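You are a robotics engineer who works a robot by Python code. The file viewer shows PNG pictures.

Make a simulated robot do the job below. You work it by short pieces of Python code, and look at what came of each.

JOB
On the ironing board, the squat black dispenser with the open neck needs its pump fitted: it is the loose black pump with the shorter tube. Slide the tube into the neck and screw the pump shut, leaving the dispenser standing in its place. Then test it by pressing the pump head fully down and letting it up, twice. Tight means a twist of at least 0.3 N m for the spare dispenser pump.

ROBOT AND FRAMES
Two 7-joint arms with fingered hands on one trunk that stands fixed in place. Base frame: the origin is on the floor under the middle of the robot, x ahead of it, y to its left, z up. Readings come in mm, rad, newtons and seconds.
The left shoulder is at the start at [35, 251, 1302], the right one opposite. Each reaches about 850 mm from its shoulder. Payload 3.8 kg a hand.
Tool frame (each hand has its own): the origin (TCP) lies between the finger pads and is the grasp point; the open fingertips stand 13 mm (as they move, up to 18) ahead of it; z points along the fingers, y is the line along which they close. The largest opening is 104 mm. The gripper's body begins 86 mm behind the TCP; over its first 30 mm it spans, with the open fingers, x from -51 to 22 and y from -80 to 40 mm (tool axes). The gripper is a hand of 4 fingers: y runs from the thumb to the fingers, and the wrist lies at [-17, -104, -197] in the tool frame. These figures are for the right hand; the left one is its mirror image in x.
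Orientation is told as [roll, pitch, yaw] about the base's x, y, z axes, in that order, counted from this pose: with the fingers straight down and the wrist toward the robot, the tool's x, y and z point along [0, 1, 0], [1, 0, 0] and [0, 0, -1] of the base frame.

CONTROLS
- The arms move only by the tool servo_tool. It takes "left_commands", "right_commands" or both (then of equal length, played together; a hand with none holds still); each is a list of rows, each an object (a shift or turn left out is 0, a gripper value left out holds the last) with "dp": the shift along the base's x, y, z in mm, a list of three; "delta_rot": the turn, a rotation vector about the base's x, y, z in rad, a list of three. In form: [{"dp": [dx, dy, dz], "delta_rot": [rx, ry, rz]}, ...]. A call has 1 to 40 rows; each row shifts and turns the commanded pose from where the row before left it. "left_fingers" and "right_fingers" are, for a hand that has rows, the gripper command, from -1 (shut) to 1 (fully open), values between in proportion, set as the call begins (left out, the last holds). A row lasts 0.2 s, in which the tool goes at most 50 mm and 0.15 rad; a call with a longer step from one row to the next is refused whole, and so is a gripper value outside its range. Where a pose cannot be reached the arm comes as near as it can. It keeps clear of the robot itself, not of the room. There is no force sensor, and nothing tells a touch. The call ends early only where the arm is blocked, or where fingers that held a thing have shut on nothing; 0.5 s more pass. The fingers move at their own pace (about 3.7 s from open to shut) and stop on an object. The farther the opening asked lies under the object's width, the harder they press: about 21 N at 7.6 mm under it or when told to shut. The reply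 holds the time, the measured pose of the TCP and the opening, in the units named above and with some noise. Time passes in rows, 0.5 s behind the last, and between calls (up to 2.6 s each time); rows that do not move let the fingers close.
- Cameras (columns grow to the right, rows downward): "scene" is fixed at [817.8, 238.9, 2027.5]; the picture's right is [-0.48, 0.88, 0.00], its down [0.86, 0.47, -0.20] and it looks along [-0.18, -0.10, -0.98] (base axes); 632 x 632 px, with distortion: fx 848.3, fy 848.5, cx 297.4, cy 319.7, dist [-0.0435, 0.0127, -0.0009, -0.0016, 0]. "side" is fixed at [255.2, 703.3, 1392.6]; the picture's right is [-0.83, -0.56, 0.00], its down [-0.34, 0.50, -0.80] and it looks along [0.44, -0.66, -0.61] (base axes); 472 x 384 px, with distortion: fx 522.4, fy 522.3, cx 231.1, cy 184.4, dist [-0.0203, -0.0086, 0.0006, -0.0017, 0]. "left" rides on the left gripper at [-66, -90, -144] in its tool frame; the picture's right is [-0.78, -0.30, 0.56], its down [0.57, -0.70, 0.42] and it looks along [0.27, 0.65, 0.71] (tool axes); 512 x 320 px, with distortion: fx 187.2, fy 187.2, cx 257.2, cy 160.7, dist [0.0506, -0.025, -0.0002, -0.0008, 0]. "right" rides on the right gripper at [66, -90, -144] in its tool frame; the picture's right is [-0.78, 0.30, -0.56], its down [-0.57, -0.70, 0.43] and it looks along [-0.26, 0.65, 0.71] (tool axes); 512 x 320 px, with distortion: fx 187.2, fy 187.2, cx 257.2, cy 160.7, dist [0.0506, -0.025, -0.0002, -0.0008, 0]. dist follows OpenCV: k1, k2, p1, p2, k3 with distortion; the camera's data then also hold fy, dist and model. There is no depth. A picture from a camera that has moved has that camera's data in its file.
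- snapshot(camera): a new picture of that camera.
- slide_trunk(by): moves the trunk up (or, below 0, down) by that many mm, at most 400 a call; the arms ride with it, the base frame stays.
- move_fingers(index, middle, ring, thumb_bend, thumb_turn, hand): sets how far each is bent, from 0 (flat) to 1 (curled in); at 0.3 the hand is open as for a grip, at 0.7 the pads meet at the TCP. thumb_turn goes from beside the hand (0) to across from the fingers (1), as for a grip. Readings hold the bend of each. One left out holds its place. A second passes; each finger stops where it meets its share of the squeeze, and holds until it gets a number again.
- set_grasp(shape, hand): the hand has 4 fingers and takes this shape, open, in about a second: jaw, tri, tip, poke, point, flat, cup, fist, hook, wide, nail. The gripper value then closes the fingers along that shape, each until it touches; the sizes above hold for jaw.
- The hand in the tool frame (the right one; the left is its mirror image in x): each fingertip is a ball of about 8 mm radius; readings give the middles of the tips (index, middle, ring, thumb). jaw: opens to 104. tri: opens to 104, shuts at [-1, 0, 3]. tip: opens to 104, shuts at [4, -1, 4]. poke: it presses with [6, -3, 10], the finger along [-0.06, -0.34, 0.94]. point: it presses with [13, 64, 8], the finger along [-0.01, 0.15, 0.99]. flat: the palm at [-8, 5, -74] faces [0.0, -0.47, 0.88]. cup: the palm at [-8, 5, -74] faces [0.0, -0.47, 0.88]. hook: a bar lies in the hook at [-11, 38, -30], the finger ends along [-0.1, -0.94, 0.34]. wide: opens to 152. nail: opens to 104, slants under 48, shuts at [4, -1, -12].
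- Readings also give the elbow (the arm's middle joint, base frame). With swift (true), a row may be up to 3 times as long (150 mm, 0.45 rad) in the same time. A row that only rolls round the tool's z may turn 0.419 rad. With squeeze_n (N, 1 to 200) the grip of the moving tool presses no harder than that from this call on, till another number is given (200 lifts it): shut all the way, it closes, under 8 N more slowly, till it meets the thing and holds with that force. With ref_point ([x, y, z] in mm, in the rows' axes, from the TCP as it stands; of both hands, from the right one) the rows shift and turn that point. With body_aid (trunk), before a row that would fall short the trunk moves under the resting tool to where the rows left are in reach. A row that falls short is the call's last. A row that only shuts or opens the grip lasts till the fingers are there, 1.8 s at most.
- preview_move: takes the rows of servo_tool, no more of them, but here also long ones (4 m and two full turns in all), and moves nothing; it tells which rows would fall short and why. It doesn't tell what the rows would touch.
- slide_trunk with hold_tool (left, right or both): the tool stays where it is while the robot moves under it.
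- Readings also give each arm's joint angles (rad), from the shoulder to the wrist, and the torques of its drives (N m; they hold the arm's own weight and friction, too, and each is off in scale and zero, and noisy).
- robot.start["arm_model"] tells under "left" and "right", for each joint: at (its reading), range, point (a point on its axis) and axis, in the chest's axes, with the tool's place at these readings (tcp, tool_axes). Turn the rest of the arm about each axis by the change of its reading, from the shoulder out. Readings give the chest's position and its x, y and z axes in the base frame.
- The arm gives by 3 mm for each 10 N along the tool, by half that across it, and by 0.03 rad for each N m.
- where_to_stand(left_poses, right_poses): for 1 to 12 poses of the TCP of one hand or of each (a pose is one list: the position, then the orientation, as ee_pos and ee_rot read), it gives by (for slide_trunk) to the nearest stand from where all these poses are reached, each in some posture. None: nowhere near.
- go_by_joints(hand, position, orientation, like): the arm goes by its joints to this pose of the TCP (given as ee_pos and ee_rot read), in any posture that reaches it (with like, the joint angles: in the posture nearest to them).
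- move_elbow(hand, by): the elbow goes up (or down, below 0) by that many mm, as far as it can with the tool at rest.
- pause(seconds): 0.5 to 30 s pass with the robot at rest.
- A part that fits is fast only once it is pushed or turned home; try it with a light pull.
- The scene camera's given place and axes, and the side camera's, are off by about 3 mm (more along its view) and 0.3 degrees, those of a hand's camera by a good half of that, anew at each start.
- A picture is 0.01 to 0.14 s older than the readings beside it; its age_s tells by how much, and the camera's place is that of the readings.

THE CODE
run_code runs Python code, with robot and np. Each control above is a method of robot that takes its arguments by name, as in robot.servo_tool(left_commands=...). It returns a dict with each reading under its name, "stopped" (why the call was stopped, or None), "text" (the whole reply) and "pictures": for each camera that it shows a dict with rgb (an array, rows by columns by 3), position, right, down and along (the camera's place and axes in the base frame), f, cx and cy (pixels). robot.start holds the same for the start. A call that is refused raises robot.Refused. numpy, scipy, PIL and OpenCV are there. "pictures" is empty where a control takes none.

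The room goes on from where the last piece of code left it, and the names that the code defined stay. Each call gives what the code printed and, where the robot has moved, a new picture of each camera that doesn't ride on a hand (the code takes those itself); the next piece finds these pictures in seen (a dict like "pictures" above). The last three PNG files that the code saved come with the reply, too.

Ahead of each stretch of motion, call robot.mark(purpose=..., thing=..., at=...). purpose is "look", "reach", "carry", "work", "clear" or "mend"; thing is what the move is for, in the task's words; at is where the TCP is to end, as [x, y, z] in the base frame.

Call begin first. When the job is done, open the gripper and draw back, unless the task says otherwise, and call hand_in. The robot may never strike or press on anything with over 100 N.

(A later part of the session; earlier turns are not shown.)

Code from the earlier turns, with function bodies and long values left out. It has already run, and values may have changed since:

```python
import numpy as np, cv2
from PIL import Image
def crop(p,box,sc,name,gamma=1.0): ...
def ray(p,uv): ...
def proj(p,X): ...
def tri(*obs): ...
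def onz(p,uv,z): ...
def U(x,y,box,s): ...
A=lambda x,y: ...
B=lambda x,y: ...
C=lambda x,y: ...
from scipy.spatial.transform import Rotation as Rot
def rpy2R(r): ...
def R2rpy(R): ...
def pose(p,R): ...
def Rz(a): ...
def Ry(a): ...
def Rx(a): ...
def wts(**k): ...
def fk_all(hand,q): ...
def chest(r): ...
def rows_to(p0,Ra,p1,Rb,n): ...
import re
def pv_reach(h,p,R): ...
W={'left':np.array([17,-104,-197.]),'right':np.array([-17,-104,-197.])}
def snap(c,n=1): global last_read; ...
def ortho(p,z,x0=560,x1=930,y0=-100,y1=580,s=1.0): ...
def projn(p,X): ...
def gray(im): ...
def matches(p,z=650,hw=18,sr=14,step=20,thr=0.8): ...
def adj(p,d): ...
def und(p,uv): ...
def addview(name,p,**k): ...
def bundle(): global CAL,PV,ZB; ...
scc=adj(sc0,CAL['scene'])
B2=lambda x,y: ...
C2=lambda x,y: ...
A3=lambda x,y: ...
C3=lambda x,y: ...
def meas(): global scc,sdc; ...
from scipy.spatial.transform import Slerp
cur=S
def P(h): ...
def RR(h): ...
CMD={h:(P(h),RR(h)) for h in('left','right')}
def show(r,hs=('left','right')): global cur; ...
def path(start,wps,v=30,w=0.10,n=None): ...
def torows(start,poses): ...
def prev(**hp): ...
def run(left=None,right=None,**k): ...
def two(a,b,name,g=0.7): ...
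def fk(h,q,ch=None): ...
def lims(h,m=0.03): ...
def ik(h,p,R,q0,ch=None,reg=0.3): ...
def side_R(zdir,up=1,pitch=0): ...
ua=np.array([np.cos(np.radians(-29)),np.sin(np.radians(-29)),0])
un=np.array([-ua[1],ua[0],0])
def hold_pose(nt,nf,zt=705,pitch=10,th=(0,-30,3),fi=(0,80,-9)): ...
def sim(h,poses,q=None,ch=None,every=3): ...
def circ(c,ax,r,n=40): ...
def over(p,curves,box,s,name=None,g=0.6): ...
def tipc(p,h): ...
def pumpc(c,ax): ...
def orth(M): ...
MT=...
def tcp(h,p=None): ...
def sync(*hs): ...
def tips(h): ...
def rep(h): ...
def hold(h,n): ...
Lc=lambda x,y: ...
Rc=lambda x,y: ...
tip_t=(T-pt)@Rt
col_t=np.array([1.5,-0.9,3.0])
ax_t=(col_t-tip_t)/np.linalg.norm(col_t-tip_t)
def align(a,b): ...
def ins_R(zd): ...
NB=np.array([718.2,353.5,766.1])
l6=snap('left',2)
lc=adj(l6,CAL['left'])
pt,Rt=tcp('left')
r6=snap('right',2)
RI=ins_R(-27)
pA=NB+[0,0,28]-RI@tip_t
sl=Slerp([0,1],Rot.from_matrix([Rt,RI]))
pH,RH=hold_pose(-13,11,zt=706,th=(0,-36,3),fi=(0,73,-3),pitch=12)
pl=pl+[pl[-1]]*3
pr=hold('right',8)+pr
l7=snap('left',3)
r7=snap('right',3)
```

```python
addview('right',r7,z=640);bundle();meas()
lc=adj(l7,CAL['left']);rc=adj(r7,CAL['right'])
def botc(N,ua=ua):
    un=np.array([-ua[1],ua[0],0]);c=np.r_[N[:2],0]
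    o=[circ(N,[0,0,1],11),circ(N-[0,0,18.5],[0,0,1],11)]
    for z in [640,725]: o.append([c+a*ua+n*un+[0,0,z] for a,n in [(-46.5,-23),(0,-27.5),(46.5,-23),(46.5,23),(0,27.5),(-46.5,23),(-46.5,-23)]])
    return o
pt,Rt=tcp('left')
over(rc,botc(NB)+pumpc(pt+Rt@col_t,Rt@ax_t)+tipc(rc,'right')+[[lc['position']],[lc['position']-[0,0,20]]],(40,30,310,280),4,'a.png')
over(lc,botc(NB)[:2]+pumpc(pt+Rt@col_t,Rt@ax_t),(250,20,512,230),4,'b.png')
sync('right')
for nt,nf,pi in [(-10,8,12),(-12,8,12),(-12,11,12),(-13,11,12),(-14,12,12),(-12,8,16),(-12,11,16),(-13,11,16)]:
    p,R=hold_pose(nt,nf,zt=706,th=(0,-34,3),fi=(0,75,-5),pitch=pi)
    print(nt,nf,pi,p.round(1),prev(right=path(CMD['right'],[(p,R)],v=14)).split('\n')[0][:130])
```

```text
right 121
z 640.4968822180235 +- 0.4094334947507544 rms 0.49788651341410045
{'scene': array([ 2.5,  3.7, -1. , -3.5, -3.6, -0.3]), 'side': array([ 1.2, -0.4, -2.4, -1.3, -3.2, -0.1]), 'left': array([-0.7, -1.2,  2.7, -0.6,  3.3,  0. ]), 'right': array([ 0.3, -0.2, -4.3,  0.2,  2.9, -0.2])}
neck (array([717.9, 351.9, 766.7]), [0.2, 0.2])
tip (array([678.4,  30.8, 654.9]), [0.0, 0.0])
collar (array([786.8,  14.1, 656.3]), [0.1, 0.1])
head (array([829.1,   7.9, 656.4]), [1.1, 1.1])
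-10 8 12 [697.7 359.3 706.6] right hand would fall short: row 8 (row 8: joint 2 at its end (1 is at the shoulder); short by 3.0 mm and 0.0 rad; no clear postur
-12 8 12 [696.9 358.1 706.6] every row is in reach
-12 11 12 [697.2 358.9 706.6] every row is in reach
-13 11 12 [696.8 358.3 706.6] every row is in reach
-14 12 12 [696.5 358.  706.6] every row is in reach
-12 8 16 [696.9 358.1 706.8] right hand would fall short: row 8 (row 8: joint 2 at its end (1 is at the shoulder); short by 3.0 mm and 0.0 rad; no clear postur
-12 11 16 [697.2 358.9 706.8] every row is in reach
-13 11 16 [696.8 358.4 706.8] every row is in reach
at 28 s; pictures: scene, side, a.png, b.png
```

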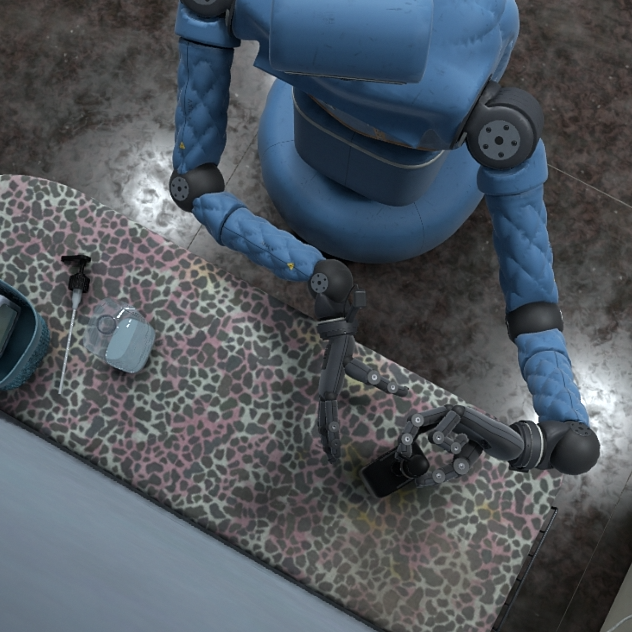

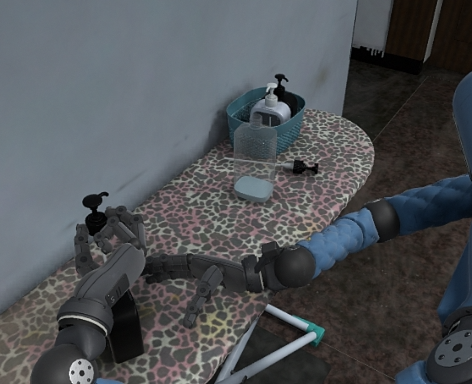

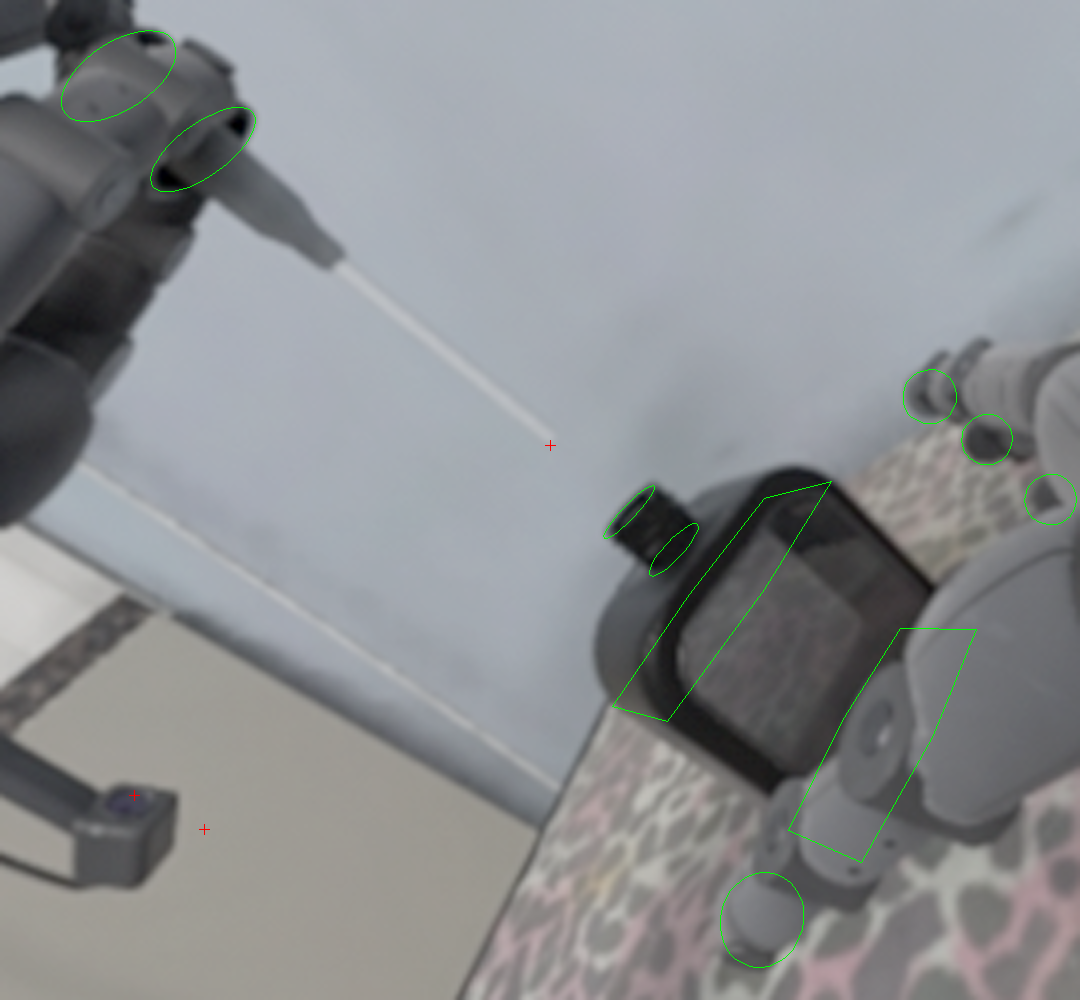

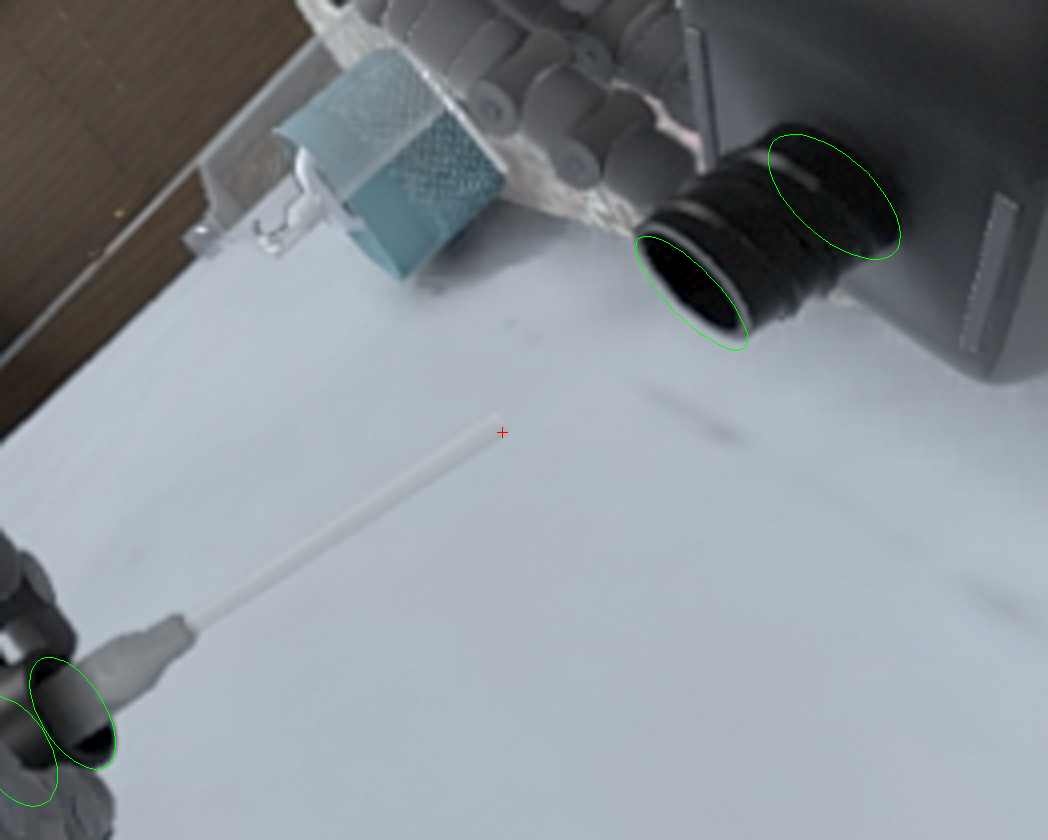

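```python
s7=adj(snap('scene',3),CAL['scene'])
NB=np.array([718.2,352.3,766.3])
pH,RH=hold_pose(-12,10,zt=706,th=(0,-34,3),fi=(0,75,-5),pitch=12)
pn,Rn=tcp('right')
c=np.r_[NB[:2],0]
outl=np.array([c+a*ua+n*un+[0,0,722] for a,n in [(-46.5,-23),(0,-27.5),(46.5,-23),(46.5,23),(0,27.5),(-46.5,23),(-46.5,-23)]])
o2=((outl-pH)@RH)@Rn.T+pn
print(((outl-pH)@RH).round())
over(s7,[outl,o2]+tipc(s7,'right'),(305,340,445,505),7,'a.png')
```

```text
[[ 13. -29. -13.]
 [ 10.  14. -29.]
 [  8.  60. -37.]
 [ 17.  73.   6.]
 [ 21.  29.  23.]
 [ 22. -17.  31.]
 [ 13. -29. -13.]]
at 28 s; pictures: a.png
```

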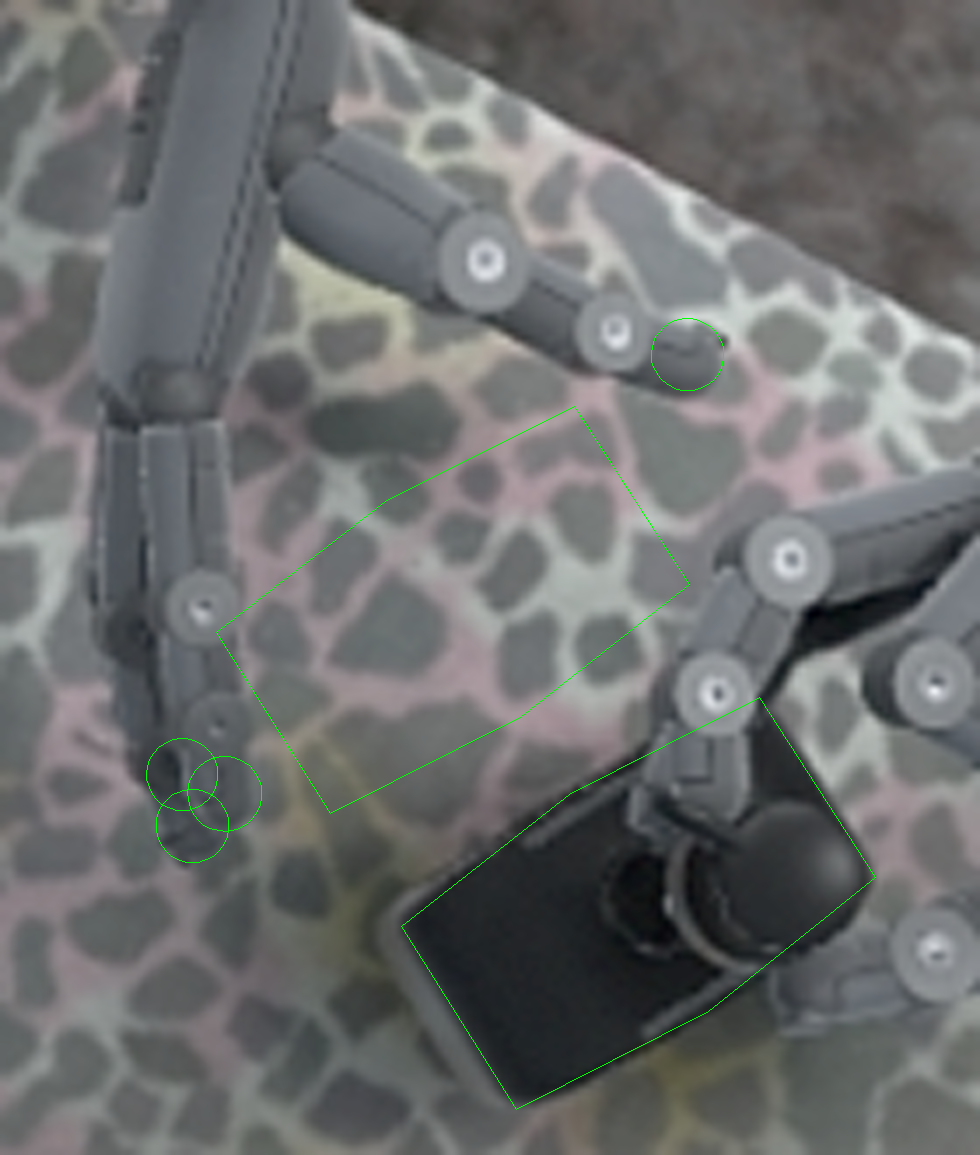

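```python
S7=lambda x,y:U(x,y,(305,340),7)
def onplane(p,uv,pt,R,x):
    o,d=ray(p,uv);o=(o-pt)@R;d=d@R;return (o+d*(x-o[0])/d[0]).round(1)
print('R index',[onplane(s7,S7(*u),pn,Rn,22) for u in [(175,395),(202,610),(218,728)]])
print('R thumb',[onplane(s7,S7(*u),pn,Rn,11) for u in [(310,170),(485,259),(615,332)]])
print('L middle',[onplane(s7,S7(*u),pt,Rt,19) for u in [(790,560),(716,693)]])
print('L thumb',[onplane(s7,S7(*u),pt,Rt,10) for u in [(934,948)]])
for th,fi in [(-40,(0,69,-1)),(-45,(0,64,2)),(-50,(0,59,3))]:
  for nt,nf in [(-12,4),(-12,9),(-14,4),(-14,9),(-16,0),(-16,4),(-16,9),(-18,0),(-18,-5)]:
    p,R=hold_pose(nt,nf,zt=706,th=(0,th,2.5),fi=fi,pitch=11)
    t=prev(right=path(CMD['right'],[(p,R)],v=14));m=re.search('short by ([\d.]+)',t)
    print(th,nt,nf,p.round(1),((outl-p)@R).round()[[0,2],1:].tolist(),m.group(1) if m else 'ok')
```

```text
code27:12: SyntaxWarning: invalid escape sequence '\d'
  t=prev(right=path(CMD['right'],[(p,R)],v=14));m=re.search('short by ([\d.]+)',t)
R index [array([ 22. ,  30.6, -81.1]), array([ 22. ,  60.2, -45.3]), array([ 22. ,  76.3, -25.5])]
R thumb [array([ 11. , -26.7, -90.8]), array([ 11. , -39.3, -48.9]), array([ 11. , -47.7, -16.5])]
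L middle [array([ 19. ,  46.6, -32.6]), array([19. , 34.4, -6.3])]
L thumb [array([ 10. , -28.5, -17.7])]
-40 -12 4 [701.8 353.  706.5] [[-34.0, -13.0], [57.0, -29.0]] 6.0
-40 -12 9 [702.4 354.7 706.5] [[-35.0, -13.0], [56.0, -33.0]] 3.0
-40 -14 4 [701.1 351.9 706.5] [[-34.0, -11.0], [57.0, -28.0]] ok
-40 -14 9 [701.7 353.6 706.5] [[-34.0, -11.0], [56.0, -33.0]] ok
-40 -16 0 [699.8 349.5 706.5] [[-33.0, -9.0], [58.0, -25.0]] ok
-40 -16 4 [700.4 350.8 706.5] [[-34.0, -9.0], [57.0, -28.0]] ok
-40 -16 9 [700.9 352.5 706.5] [[-34.0, -9.0], [56.0, -32.0]] ok
-40 -18 0 [699.1 348.4 706.5] [[-33.0, -7.0], [58.0, -25.0]] ok
-40 -18 -5 [698.4 346.7 706.5] [[-33.0, -7.0], [59.0, -20.0]] 3.0
-45 -12 4 [706.  350.2 706.5] [[-39.0, -12.0], [53.0, -26.0]] 4.0
-45 -12 9 [706.8 352.1 706.5] [[-39.0, -13.0], [52.0, -30.0]] 5.0
-45 -14 4 [705.4 349.2 706.5] [[-39.0, -11.0], [53.0, -26.0]] 5.0
-45 -14 9 [706.1 351.1 706.5] [[-39.0, -11.0], [52.0, -30.0]] ok
-45 -16 0 [704.1 346.7 706.5] [[-38.0, -9.0], [54.0, -22.0]] 4.0
-45 -16 4 [704.7 348.2 706.5] [[-38.0, -9.0], [53.0, -26.0]] ok
-45 -16 9 [705.4 350.1 706.5] [[-39.0, -9.0], [52.0, -30.0]] ok
-45 -18 0 [703.4 345.7 706.5] [[-38.0, -7.0], [54.0, -22.0]] ok
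-45 -18 -5 [702.6 343.9 706.5] [[-38.0, -6.0], [55.0, -18.0]] 5.0
-50 -12 4 [710.5 348.1 706.5] [[-44.0, -12.0], [48.0, -25.0]] 4.0
-50 -12 9 [711.4 350.2 706.5] [[-44.0, -13.0], [47.0, -29.0]] 5.0
-50 -14 4 [709.9 347.2 706.5] [[-44.0, -11.0], [48.0, -25.0]] 5.0
-50 -14 9 [710.7 349.2 706.5] [[-44.0, -11.0], [47.0, -29.0]] ok
-50 -16 0 [708.6 344.6 706.5] [[-43.0, -8.0], [49.0, -21.0]] 4.0
-50 -16 4 [709.3 346.2 706.5] [[-43.0, -9.0], [48.0, -25.0]] ok
-50 -16 9 [710.1 348.3 706.5] [[-44.0, -9.0], [47.0, -29.0]] ok
-50 -18 0 [708.  343.7 706.5] [[-43.0, -7.0], [49.0, -21.0]] ok
-50 -18 -5 [707.1 341.6 706.5] [[-43.0, -6.0], [50.0, -17.0]] 5.0
at 28 s; pictures: scene, side
```

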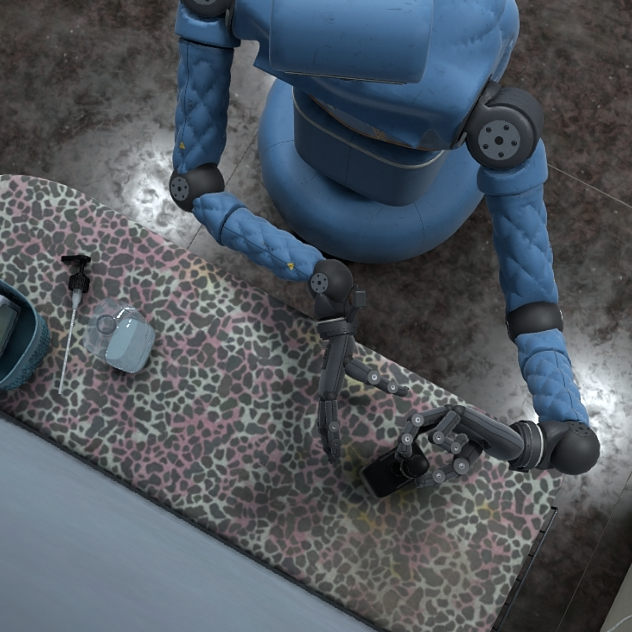

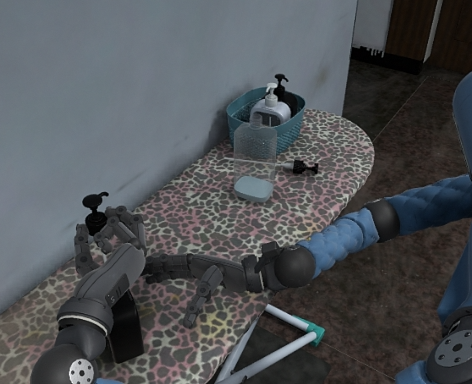

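```python
pH,RH=hold_pose(-14,8,zt=706,th=(0,-43.5,2.5),fi=(0,65.5,1),pitch=11)
pr=path(CMD['right'],[(pH,RH)],v=13);t=prev(right=pr);print(pH,t)
if 'short' not in t:
    robot.mark(purpose='reach',thing='squat black dispenser',at=[float(x) for x in pH.round()])
    run(right=pr);rep('right')
    s8=adj(snap('scene',2),CAL['scene']);over(s8,[outl]+tipc(s8,'right'),(320,380,460,520),7,'a.png')
    l8=snap('left',2);r8=snap('right',2);two(l8,r8,'b.png',.6)
```

```text
[704.67605781 351.54446754 706.47702249] every row is in reach
right fingertips at the last pose, as now bent (base frame): [[784.0, 318.0, 724.0], [792.0, 316.0, 698.0], [781.0, 309.0, 673.0], [652.0, 371.0, 707.0]]
t 30.3 stopped None
right [705.3, 349.4, 706.4] [ 79.    0.1 -16.8] w 130.5 q [1.801, -0.405, -1.625, 0.995, -0.11, -0.789, 3.005] elbow [470.1, -96.5, 763.8] 
   bend [0.09, 0.1, 0.11, 0.32, 0.98] tips [[15.0, 85.1, -13.4], [-10.7, 93.4, -8.4], [-37.0, 85.1, -12.2], [0.5, -59.4, 0.7]] tq [14.95, -4.48, 6.92, 2.3, -0.74, 0.01, -0.1]
chest [182.9, 0.6, 848.3] [0.4787, 0.0018, 0.878] [0.0, 756.0]
  * right joints allow a turn about the tool's z of [0.0, -0.524]
right err [ 0.6 -2.1 -0.1] [ 0.03  0.05 -0.03]
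right cam tcp [705.5 349.7 707.7] err [ 0.8 -1.9  1.2] [ 0.13  0.03 -0.03]
at 30 s; pictures: scene, side, a.png, b.png
```

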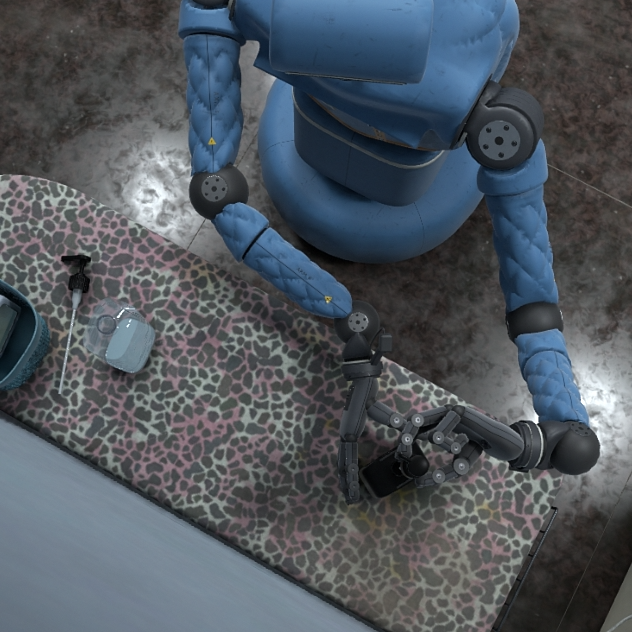

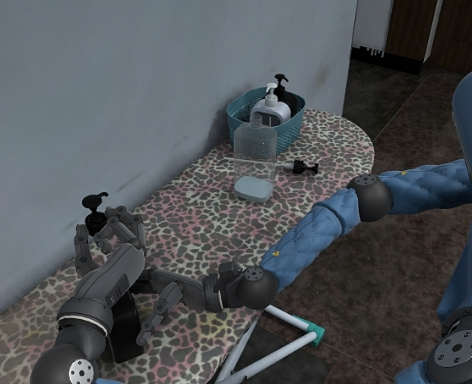

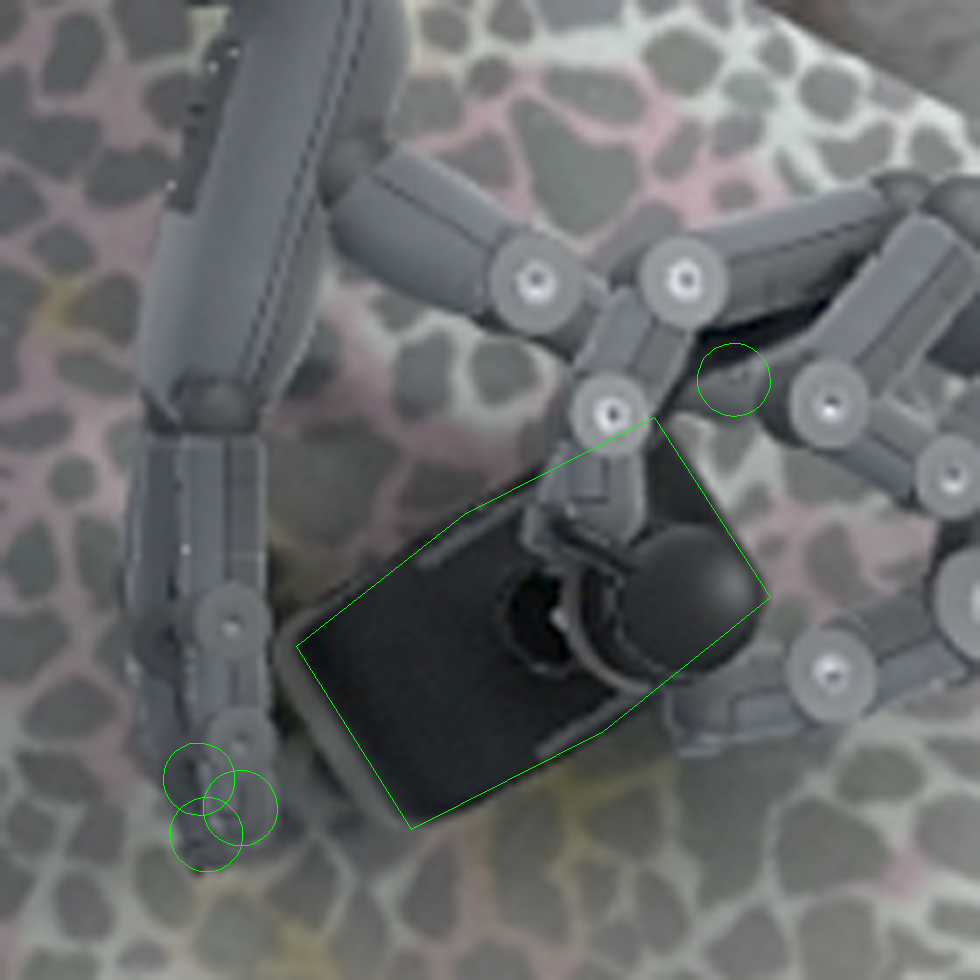

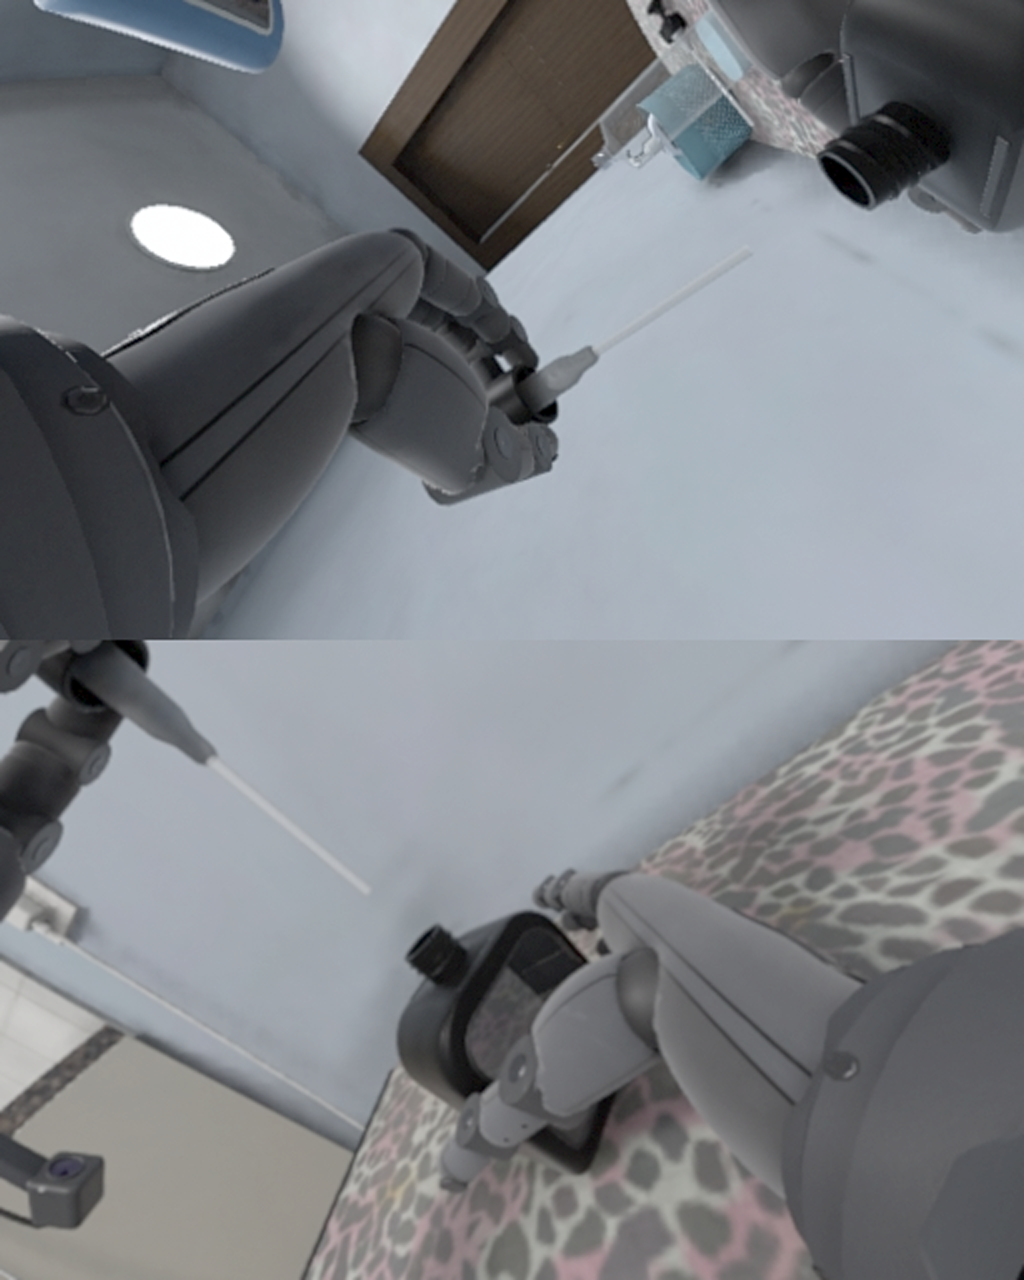

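```python
show(robot.move_fingers(index=0.36,middle=0.36,ring=0.36,thumb_bend=0.53,hand='right'));rep('right')
s9=adj(snap('scene',2),CAL['scene']);over(s9,[outl]+tipc(s9,'right'),(320,380,460,520),7,'a.png')
l9=snap('left',3);r9=snap('right',3);two(l9,r9,'b.png',.6)
```

```text
t 31.7 stopped None
left [715.6, 355.0, 904.2] [ 100.2   -6.  -117.7] w 26.6 q [1.239, 0.62, 0.293, 1.559, 1.997, -1.375, -2.316] elbow [392.3, 447.4, 669.4] 
   bend [0.62, 0.6, 1.0, 0.6, 1.0] tips [[-8.4, 19.0, 4.4], [10.9, 20.9, 3.5], [30.2, -4.4, -65.3], [0.3, -22.7, 3.0]] tq [11.33, 6.69, 3.6, 2.85, 1.06, 0.69, 0.02]
right [705.2, 349.5, 706.6] [ 79.   -0.1 -16.8] w 97.4 q [1.801, -0.405, -1.625, 0.995, -0.112, -0.789, 3.002] elbow [470.1, -96.5, 763.8] 
   bend [0.3, 0.3, 0.32, 0.41, 0.97] tips [[12.7, 60.8, 1.5], [-11.1, 60.1, 5.3], [-34.5, 56.7, -0.6], [1.6, -51.7, 2.5]] tq [14.43, -4.27, 6.59, 2.2, -0.75, 0.05, -0.01]
chest [182.8, 0.6, 848.4] [0.4787, 0.0018, 0.878] [0.0, 756.0]
right cam tcp [705.4 349.8 707.8] err [ 0.7 -1.7  1.3] [ 0.07 -0.07  0.  ]
at 32 s; pictures: scene, side, a.png, b.png
```

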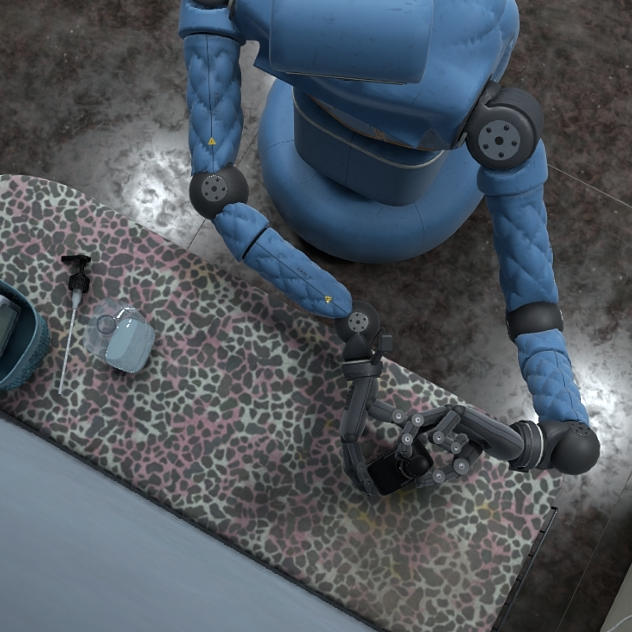

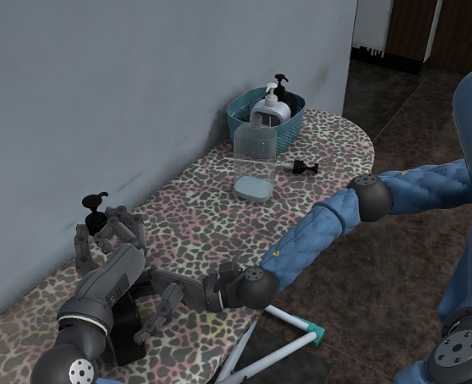

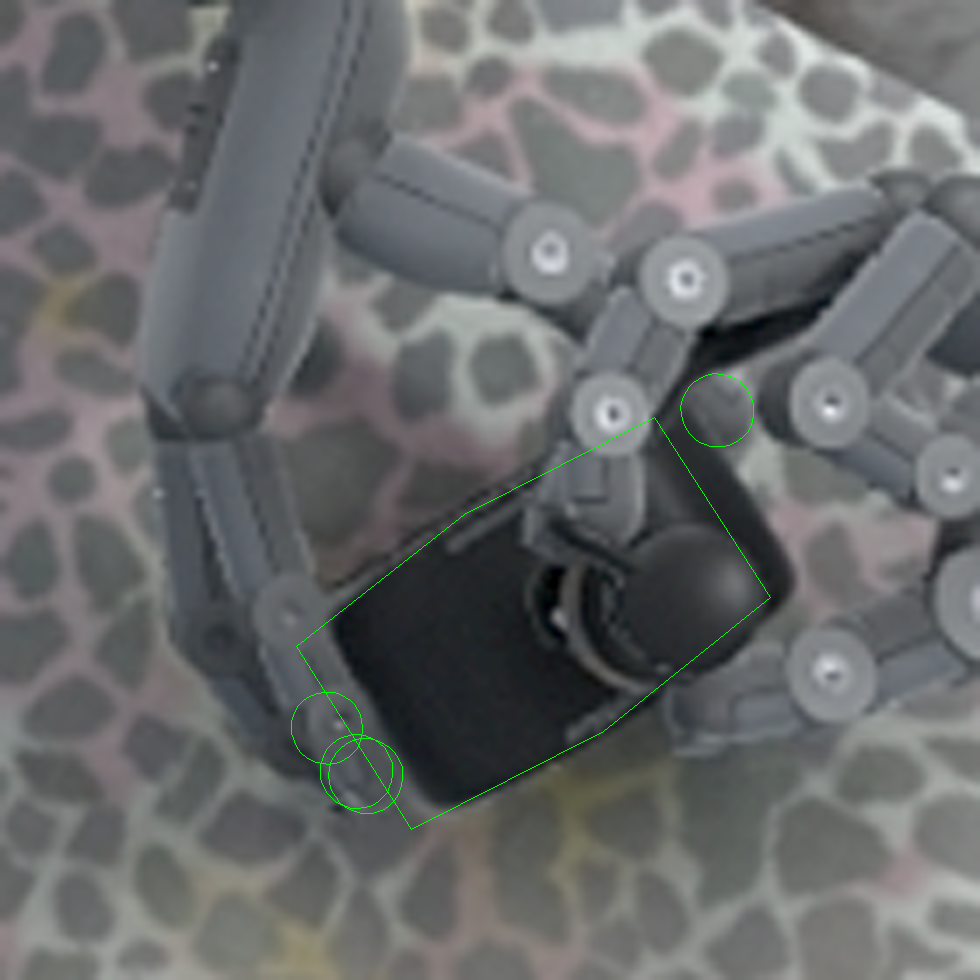

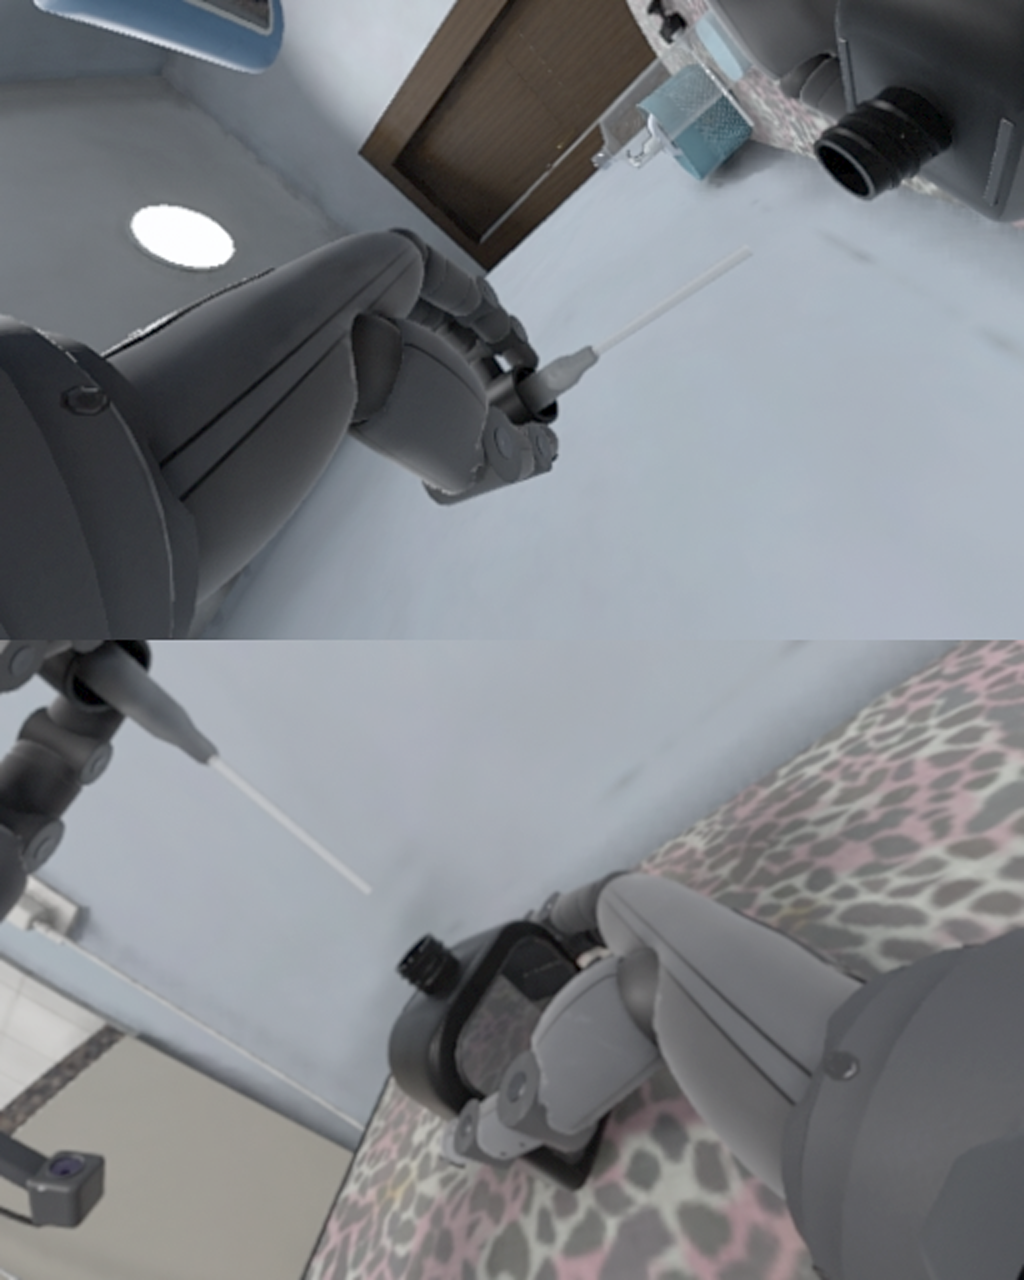

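```python
lc=adj(l9,CAL['left']);rc=adj(r9,CAL['right']);pt,Rt=tcp('left')
N2=NB-7.5*ua
over(lc,botc(N2)[:2]+pumpc(pt+Rt@col_t,Rt@ax_t),(350,25,500,145),7,'a.png',.5)
over(rc,botc(N2)+pumpc(pt+Rt@col_t,Rt@ax_t),(165,110,320,285),6,'b.png',.5)
Image.fromarray(np.hstack([over(lc,pumpc(pt+Rt@col_t,Rt@ax_t),(245,140,325,220),8),over(rc,pumpc(pt+Rt@col_t,Rt@ax_t),(25,0,125,80),8)])).save('c.png')
```

```text
at 32 s; pictures: a.png, b.png, c.png
```

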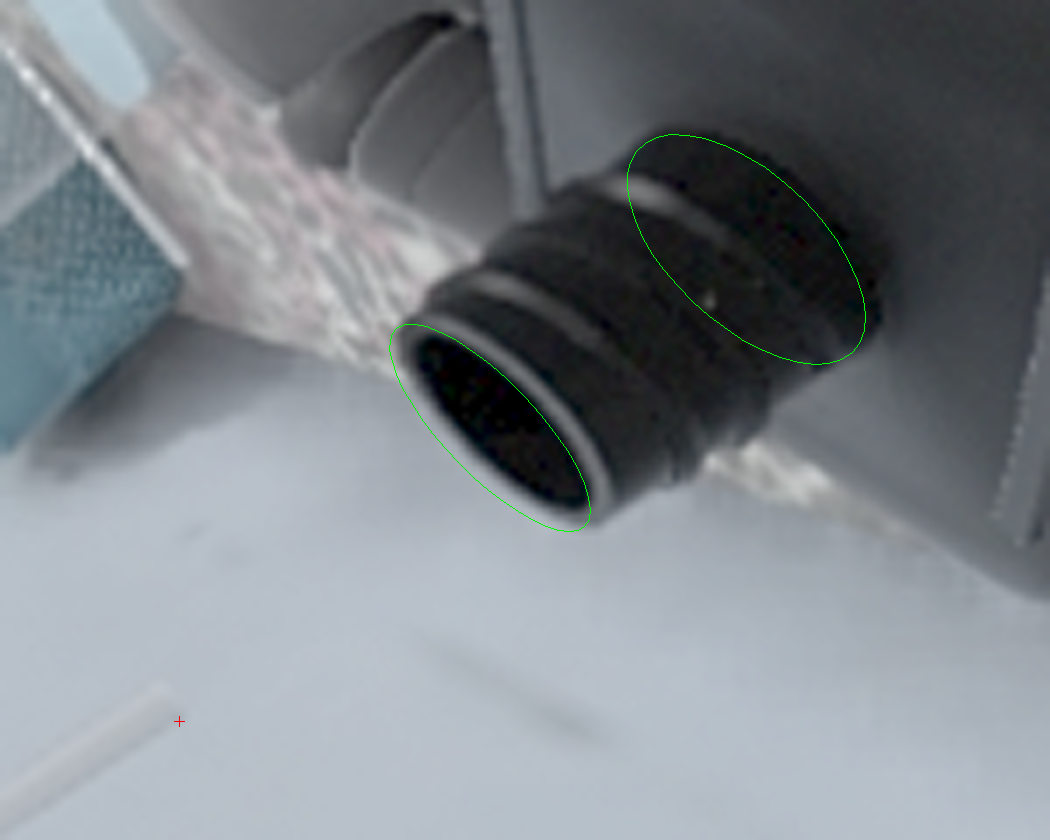

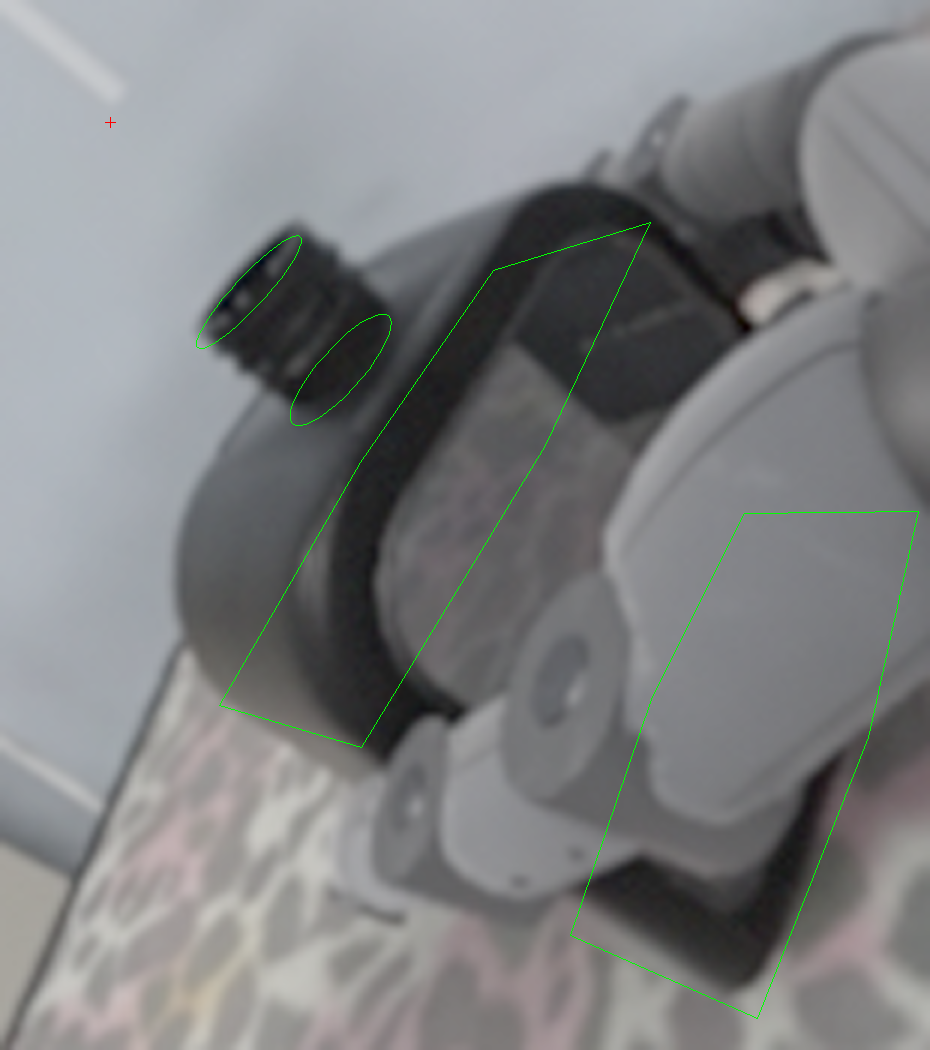

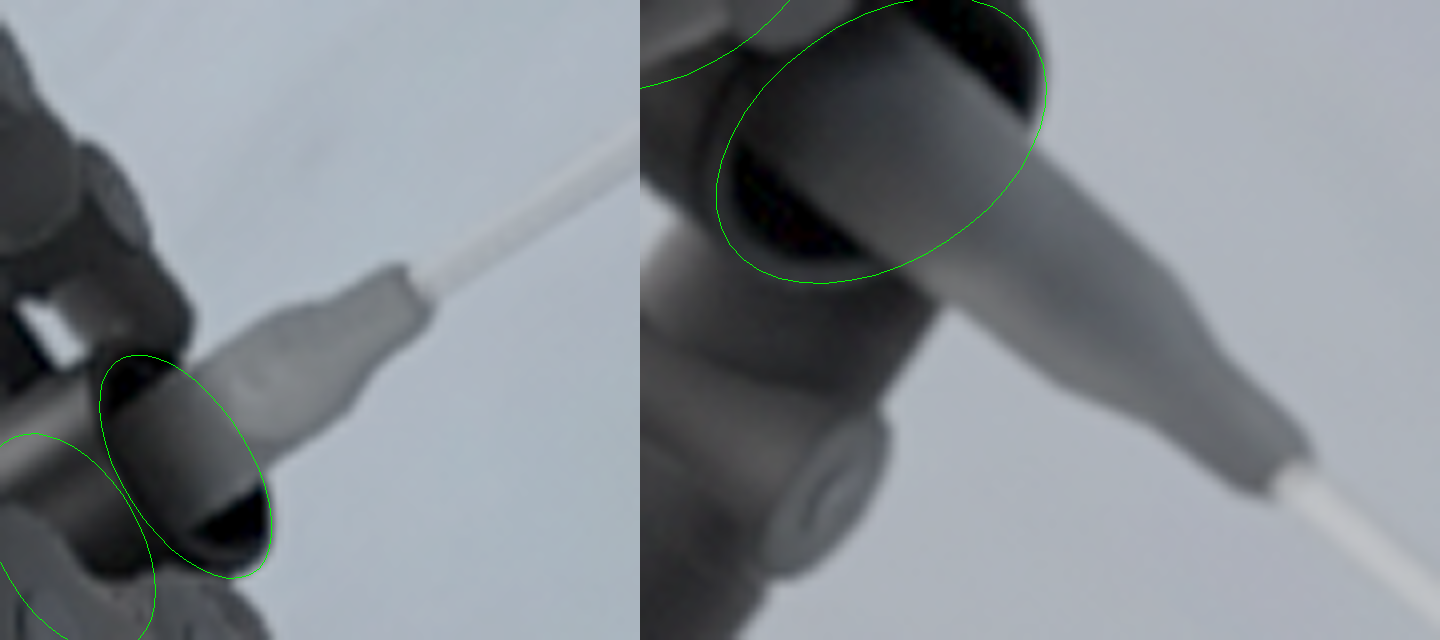

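```python
La=lambda x,y:U(x,y,(350,25),7);Rb=lambda x,y:U(x,y,(165,110),6);L2=lambda x,y:U(x,y,(245,140),8);R2=lambda x,y:U(x-640,y,(25,0),8)
N,e=tri((lc,La(503,420)),(rc,Rb(252,277)));print('neck',N,e)
Nb,e=tri((lc,La(757,245)),(rc,Rb(342,355)));print('neck base',Nb,e)
T,e=tri((lc,La(172,699)),(rc,Rb(121,95)));print('tip',T,e)
M,e=tri((lc,L2(418,288)),(rc,R2(1283,470)));print('mid',M,e)
Cb,e=tri((lc,L2(178,457)),(rc,R2(877,118)));print('collar bottom',Cb,e)
a=(Cb-T)/np.linalg.norm(Cb-T);print(a,np.linalg.norm(Cb-T))
tip_t=(T-pt)@Rt;col_t=(Cb+9.8*a-pt)@Rt;ax_t=a@Rt;print(tip_t,col_t,ax_t)
sync('left')
RI=align(a,np.array([0,0,1.]))@Rt
def at_col(z,R=None):
    R=RI if R is None else R
    return (np.r_[N[:2],z]-R@col_t,R)
for z in [790,770,765]:
    p,R=at_col(z);print(z,'cam',(p+R@MT['left'][0]).round(),'tips',(np.array(cur['left_fingertips'])@R.T+p).round().tolist(),'wrist',(p+R@W['left']).round(), 'thumb base',(p+R@[-15,-27,-90]).round(),'idx',(p+R@[-25,30,-80]).round(),(p+R@[-22,46,-35]).round())
pn,Rn=tcp('right');print('right thumb top',(pn+Rn@[11,-52,2]).round(),(pn+Rn@[12,-45,-49]).round(),(pn+Rn@[15,-27,-90]).round())
```

```text
neck [712.9 355.  766. ] [1.3, 1.3]
neck base [712.9 355.3 747.6] [1.2, 1.2]
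tip [719.9 350.6 796. ] [1.2, 1.2]
mid [718.9 351.5 862.2] [0.7, 0.7]
collar bottom [719.4 352.8 897.3] [0.1, 0.1]
[-0.00493461  0.02171229  0.99975208] 101.32512028120169
[-106.59013984   -8.95207101  -14.79828269] [2.63842905 0.42230807 3.36853082] [0.98293319 0.08435878 0.16348071]
790 cam [633. 490. 691.] tips [[706.0, 337.0, 781.0], [703.0, 338.0, 800.0], [652.0, 394.0, 805.0], [724.0, 375.0, 786.0]] wrist [584. 539. 763.] thumb base [645. 418. 755.] idx [629. 362. 752.] [661. 328. 763.]
770 cam [633. 490. 671.] tips [[706.0, 337.0, 761.0], [703.0, 338.0, 780.0], [652.0, 394.0, 785.0], [724.0, 375.0, 766.0]] wrist [584. 539. 743.] thumb base [645. 418. 735.] idx [629. 362. 732.] [661. 328. 743.]
765 cam [633. 490. 666.] tips [[706.0, 337.0, 756.0], [703.0, 338.0, 775.0], [652.0, 394.0, 780.0], [724.0, 375.0, 761.0]] wrist [584. 539. 738.] thumb base [645. 418. 730.] idx [629. 362. 727.] [661. 328. 738.]
right thumb top [657. 369. 718.] [649. 319. 729.] [655. 276. 740.]
at 32 s; pictures: none, as the robot has not moved
```

```python
pl=path(CMD['left'],[at_col(892),at_col(870),at_col(800)],v=10)
t=prev(left=pl+path(pl[-1],[at_col(768)]));print(t)
if 'short' not in t:
    robot.mark(purpose='carry',thing='pump tube into the dispenser neck',at=[float(x) for x in at_col(770)[0].round()])
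    run(left=pl);rep('left');rep('right')
    l10=snap('left',3);r10=snap('right',3);two(l10,r10,'a.png',.6)
    lc=adj(l10,CAL['left']);rc=adj(r10,CAL['right']);pt,Rt=tcp('left')
    cv_=pumpc(pt+Rt@col_t,Rt@ax_t)+botc(N)[:2]
    Image.fromarray(np.hstack([over(lc,cv_,(245,140,325,220),8),over(rc,cv_,(160,100,240,180),8)])).save('c.png')
```

```text
every row is in reach
left fingertips at the last pose, as now bent (base frame): [[705.0, 336.0, 759.0], [701.0, 338.0, 778.0], [651.0, 393.0, 783.0], [722.0, 374.0, 763.0]]
t 34.8 stopped None
left [709.0, 356.2, 796.8] [  99.6   -5.1 -117.7] w 26.6 q [1.0, 0.532, 0.389, 1.566, 2.002, -1.443, -2.527] elbow [352.1, 425.6, 616.6] 
   bend [0.62, 0.6, 1.0, 0.6, 1.0] tips [[-8.4, 19.0, 4.4], [10.9, 20.9, 3.5], [30.2, -4.4, -65.3], [0.3, -22.7, 3.0]] tq [10.69, 7.82, 3.47, 3.66, 1.24, 0.58, 0.07]
chest [182.8, 0.6, 848.4] [0.4786, 0.0018, 0.878] [0.0, 756.0]
  * left joints allow a turn about the tool's z of [1.047, -2.967]
left err [-1.4 -0.3 -0. ] [-0.29  0.    0.12]
left cam tcp [709.8 357.3 797. ] err [-0.7  0.8  0.2] [-0.32 -0.12  0.17]
right cam tcp [705.3 349.9 707.6] err [ 0.6 -1.7  1.2] [ 0.07 -0.08  0.02]
at 35 s; pictures: scene, side, a.png, c.png
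```

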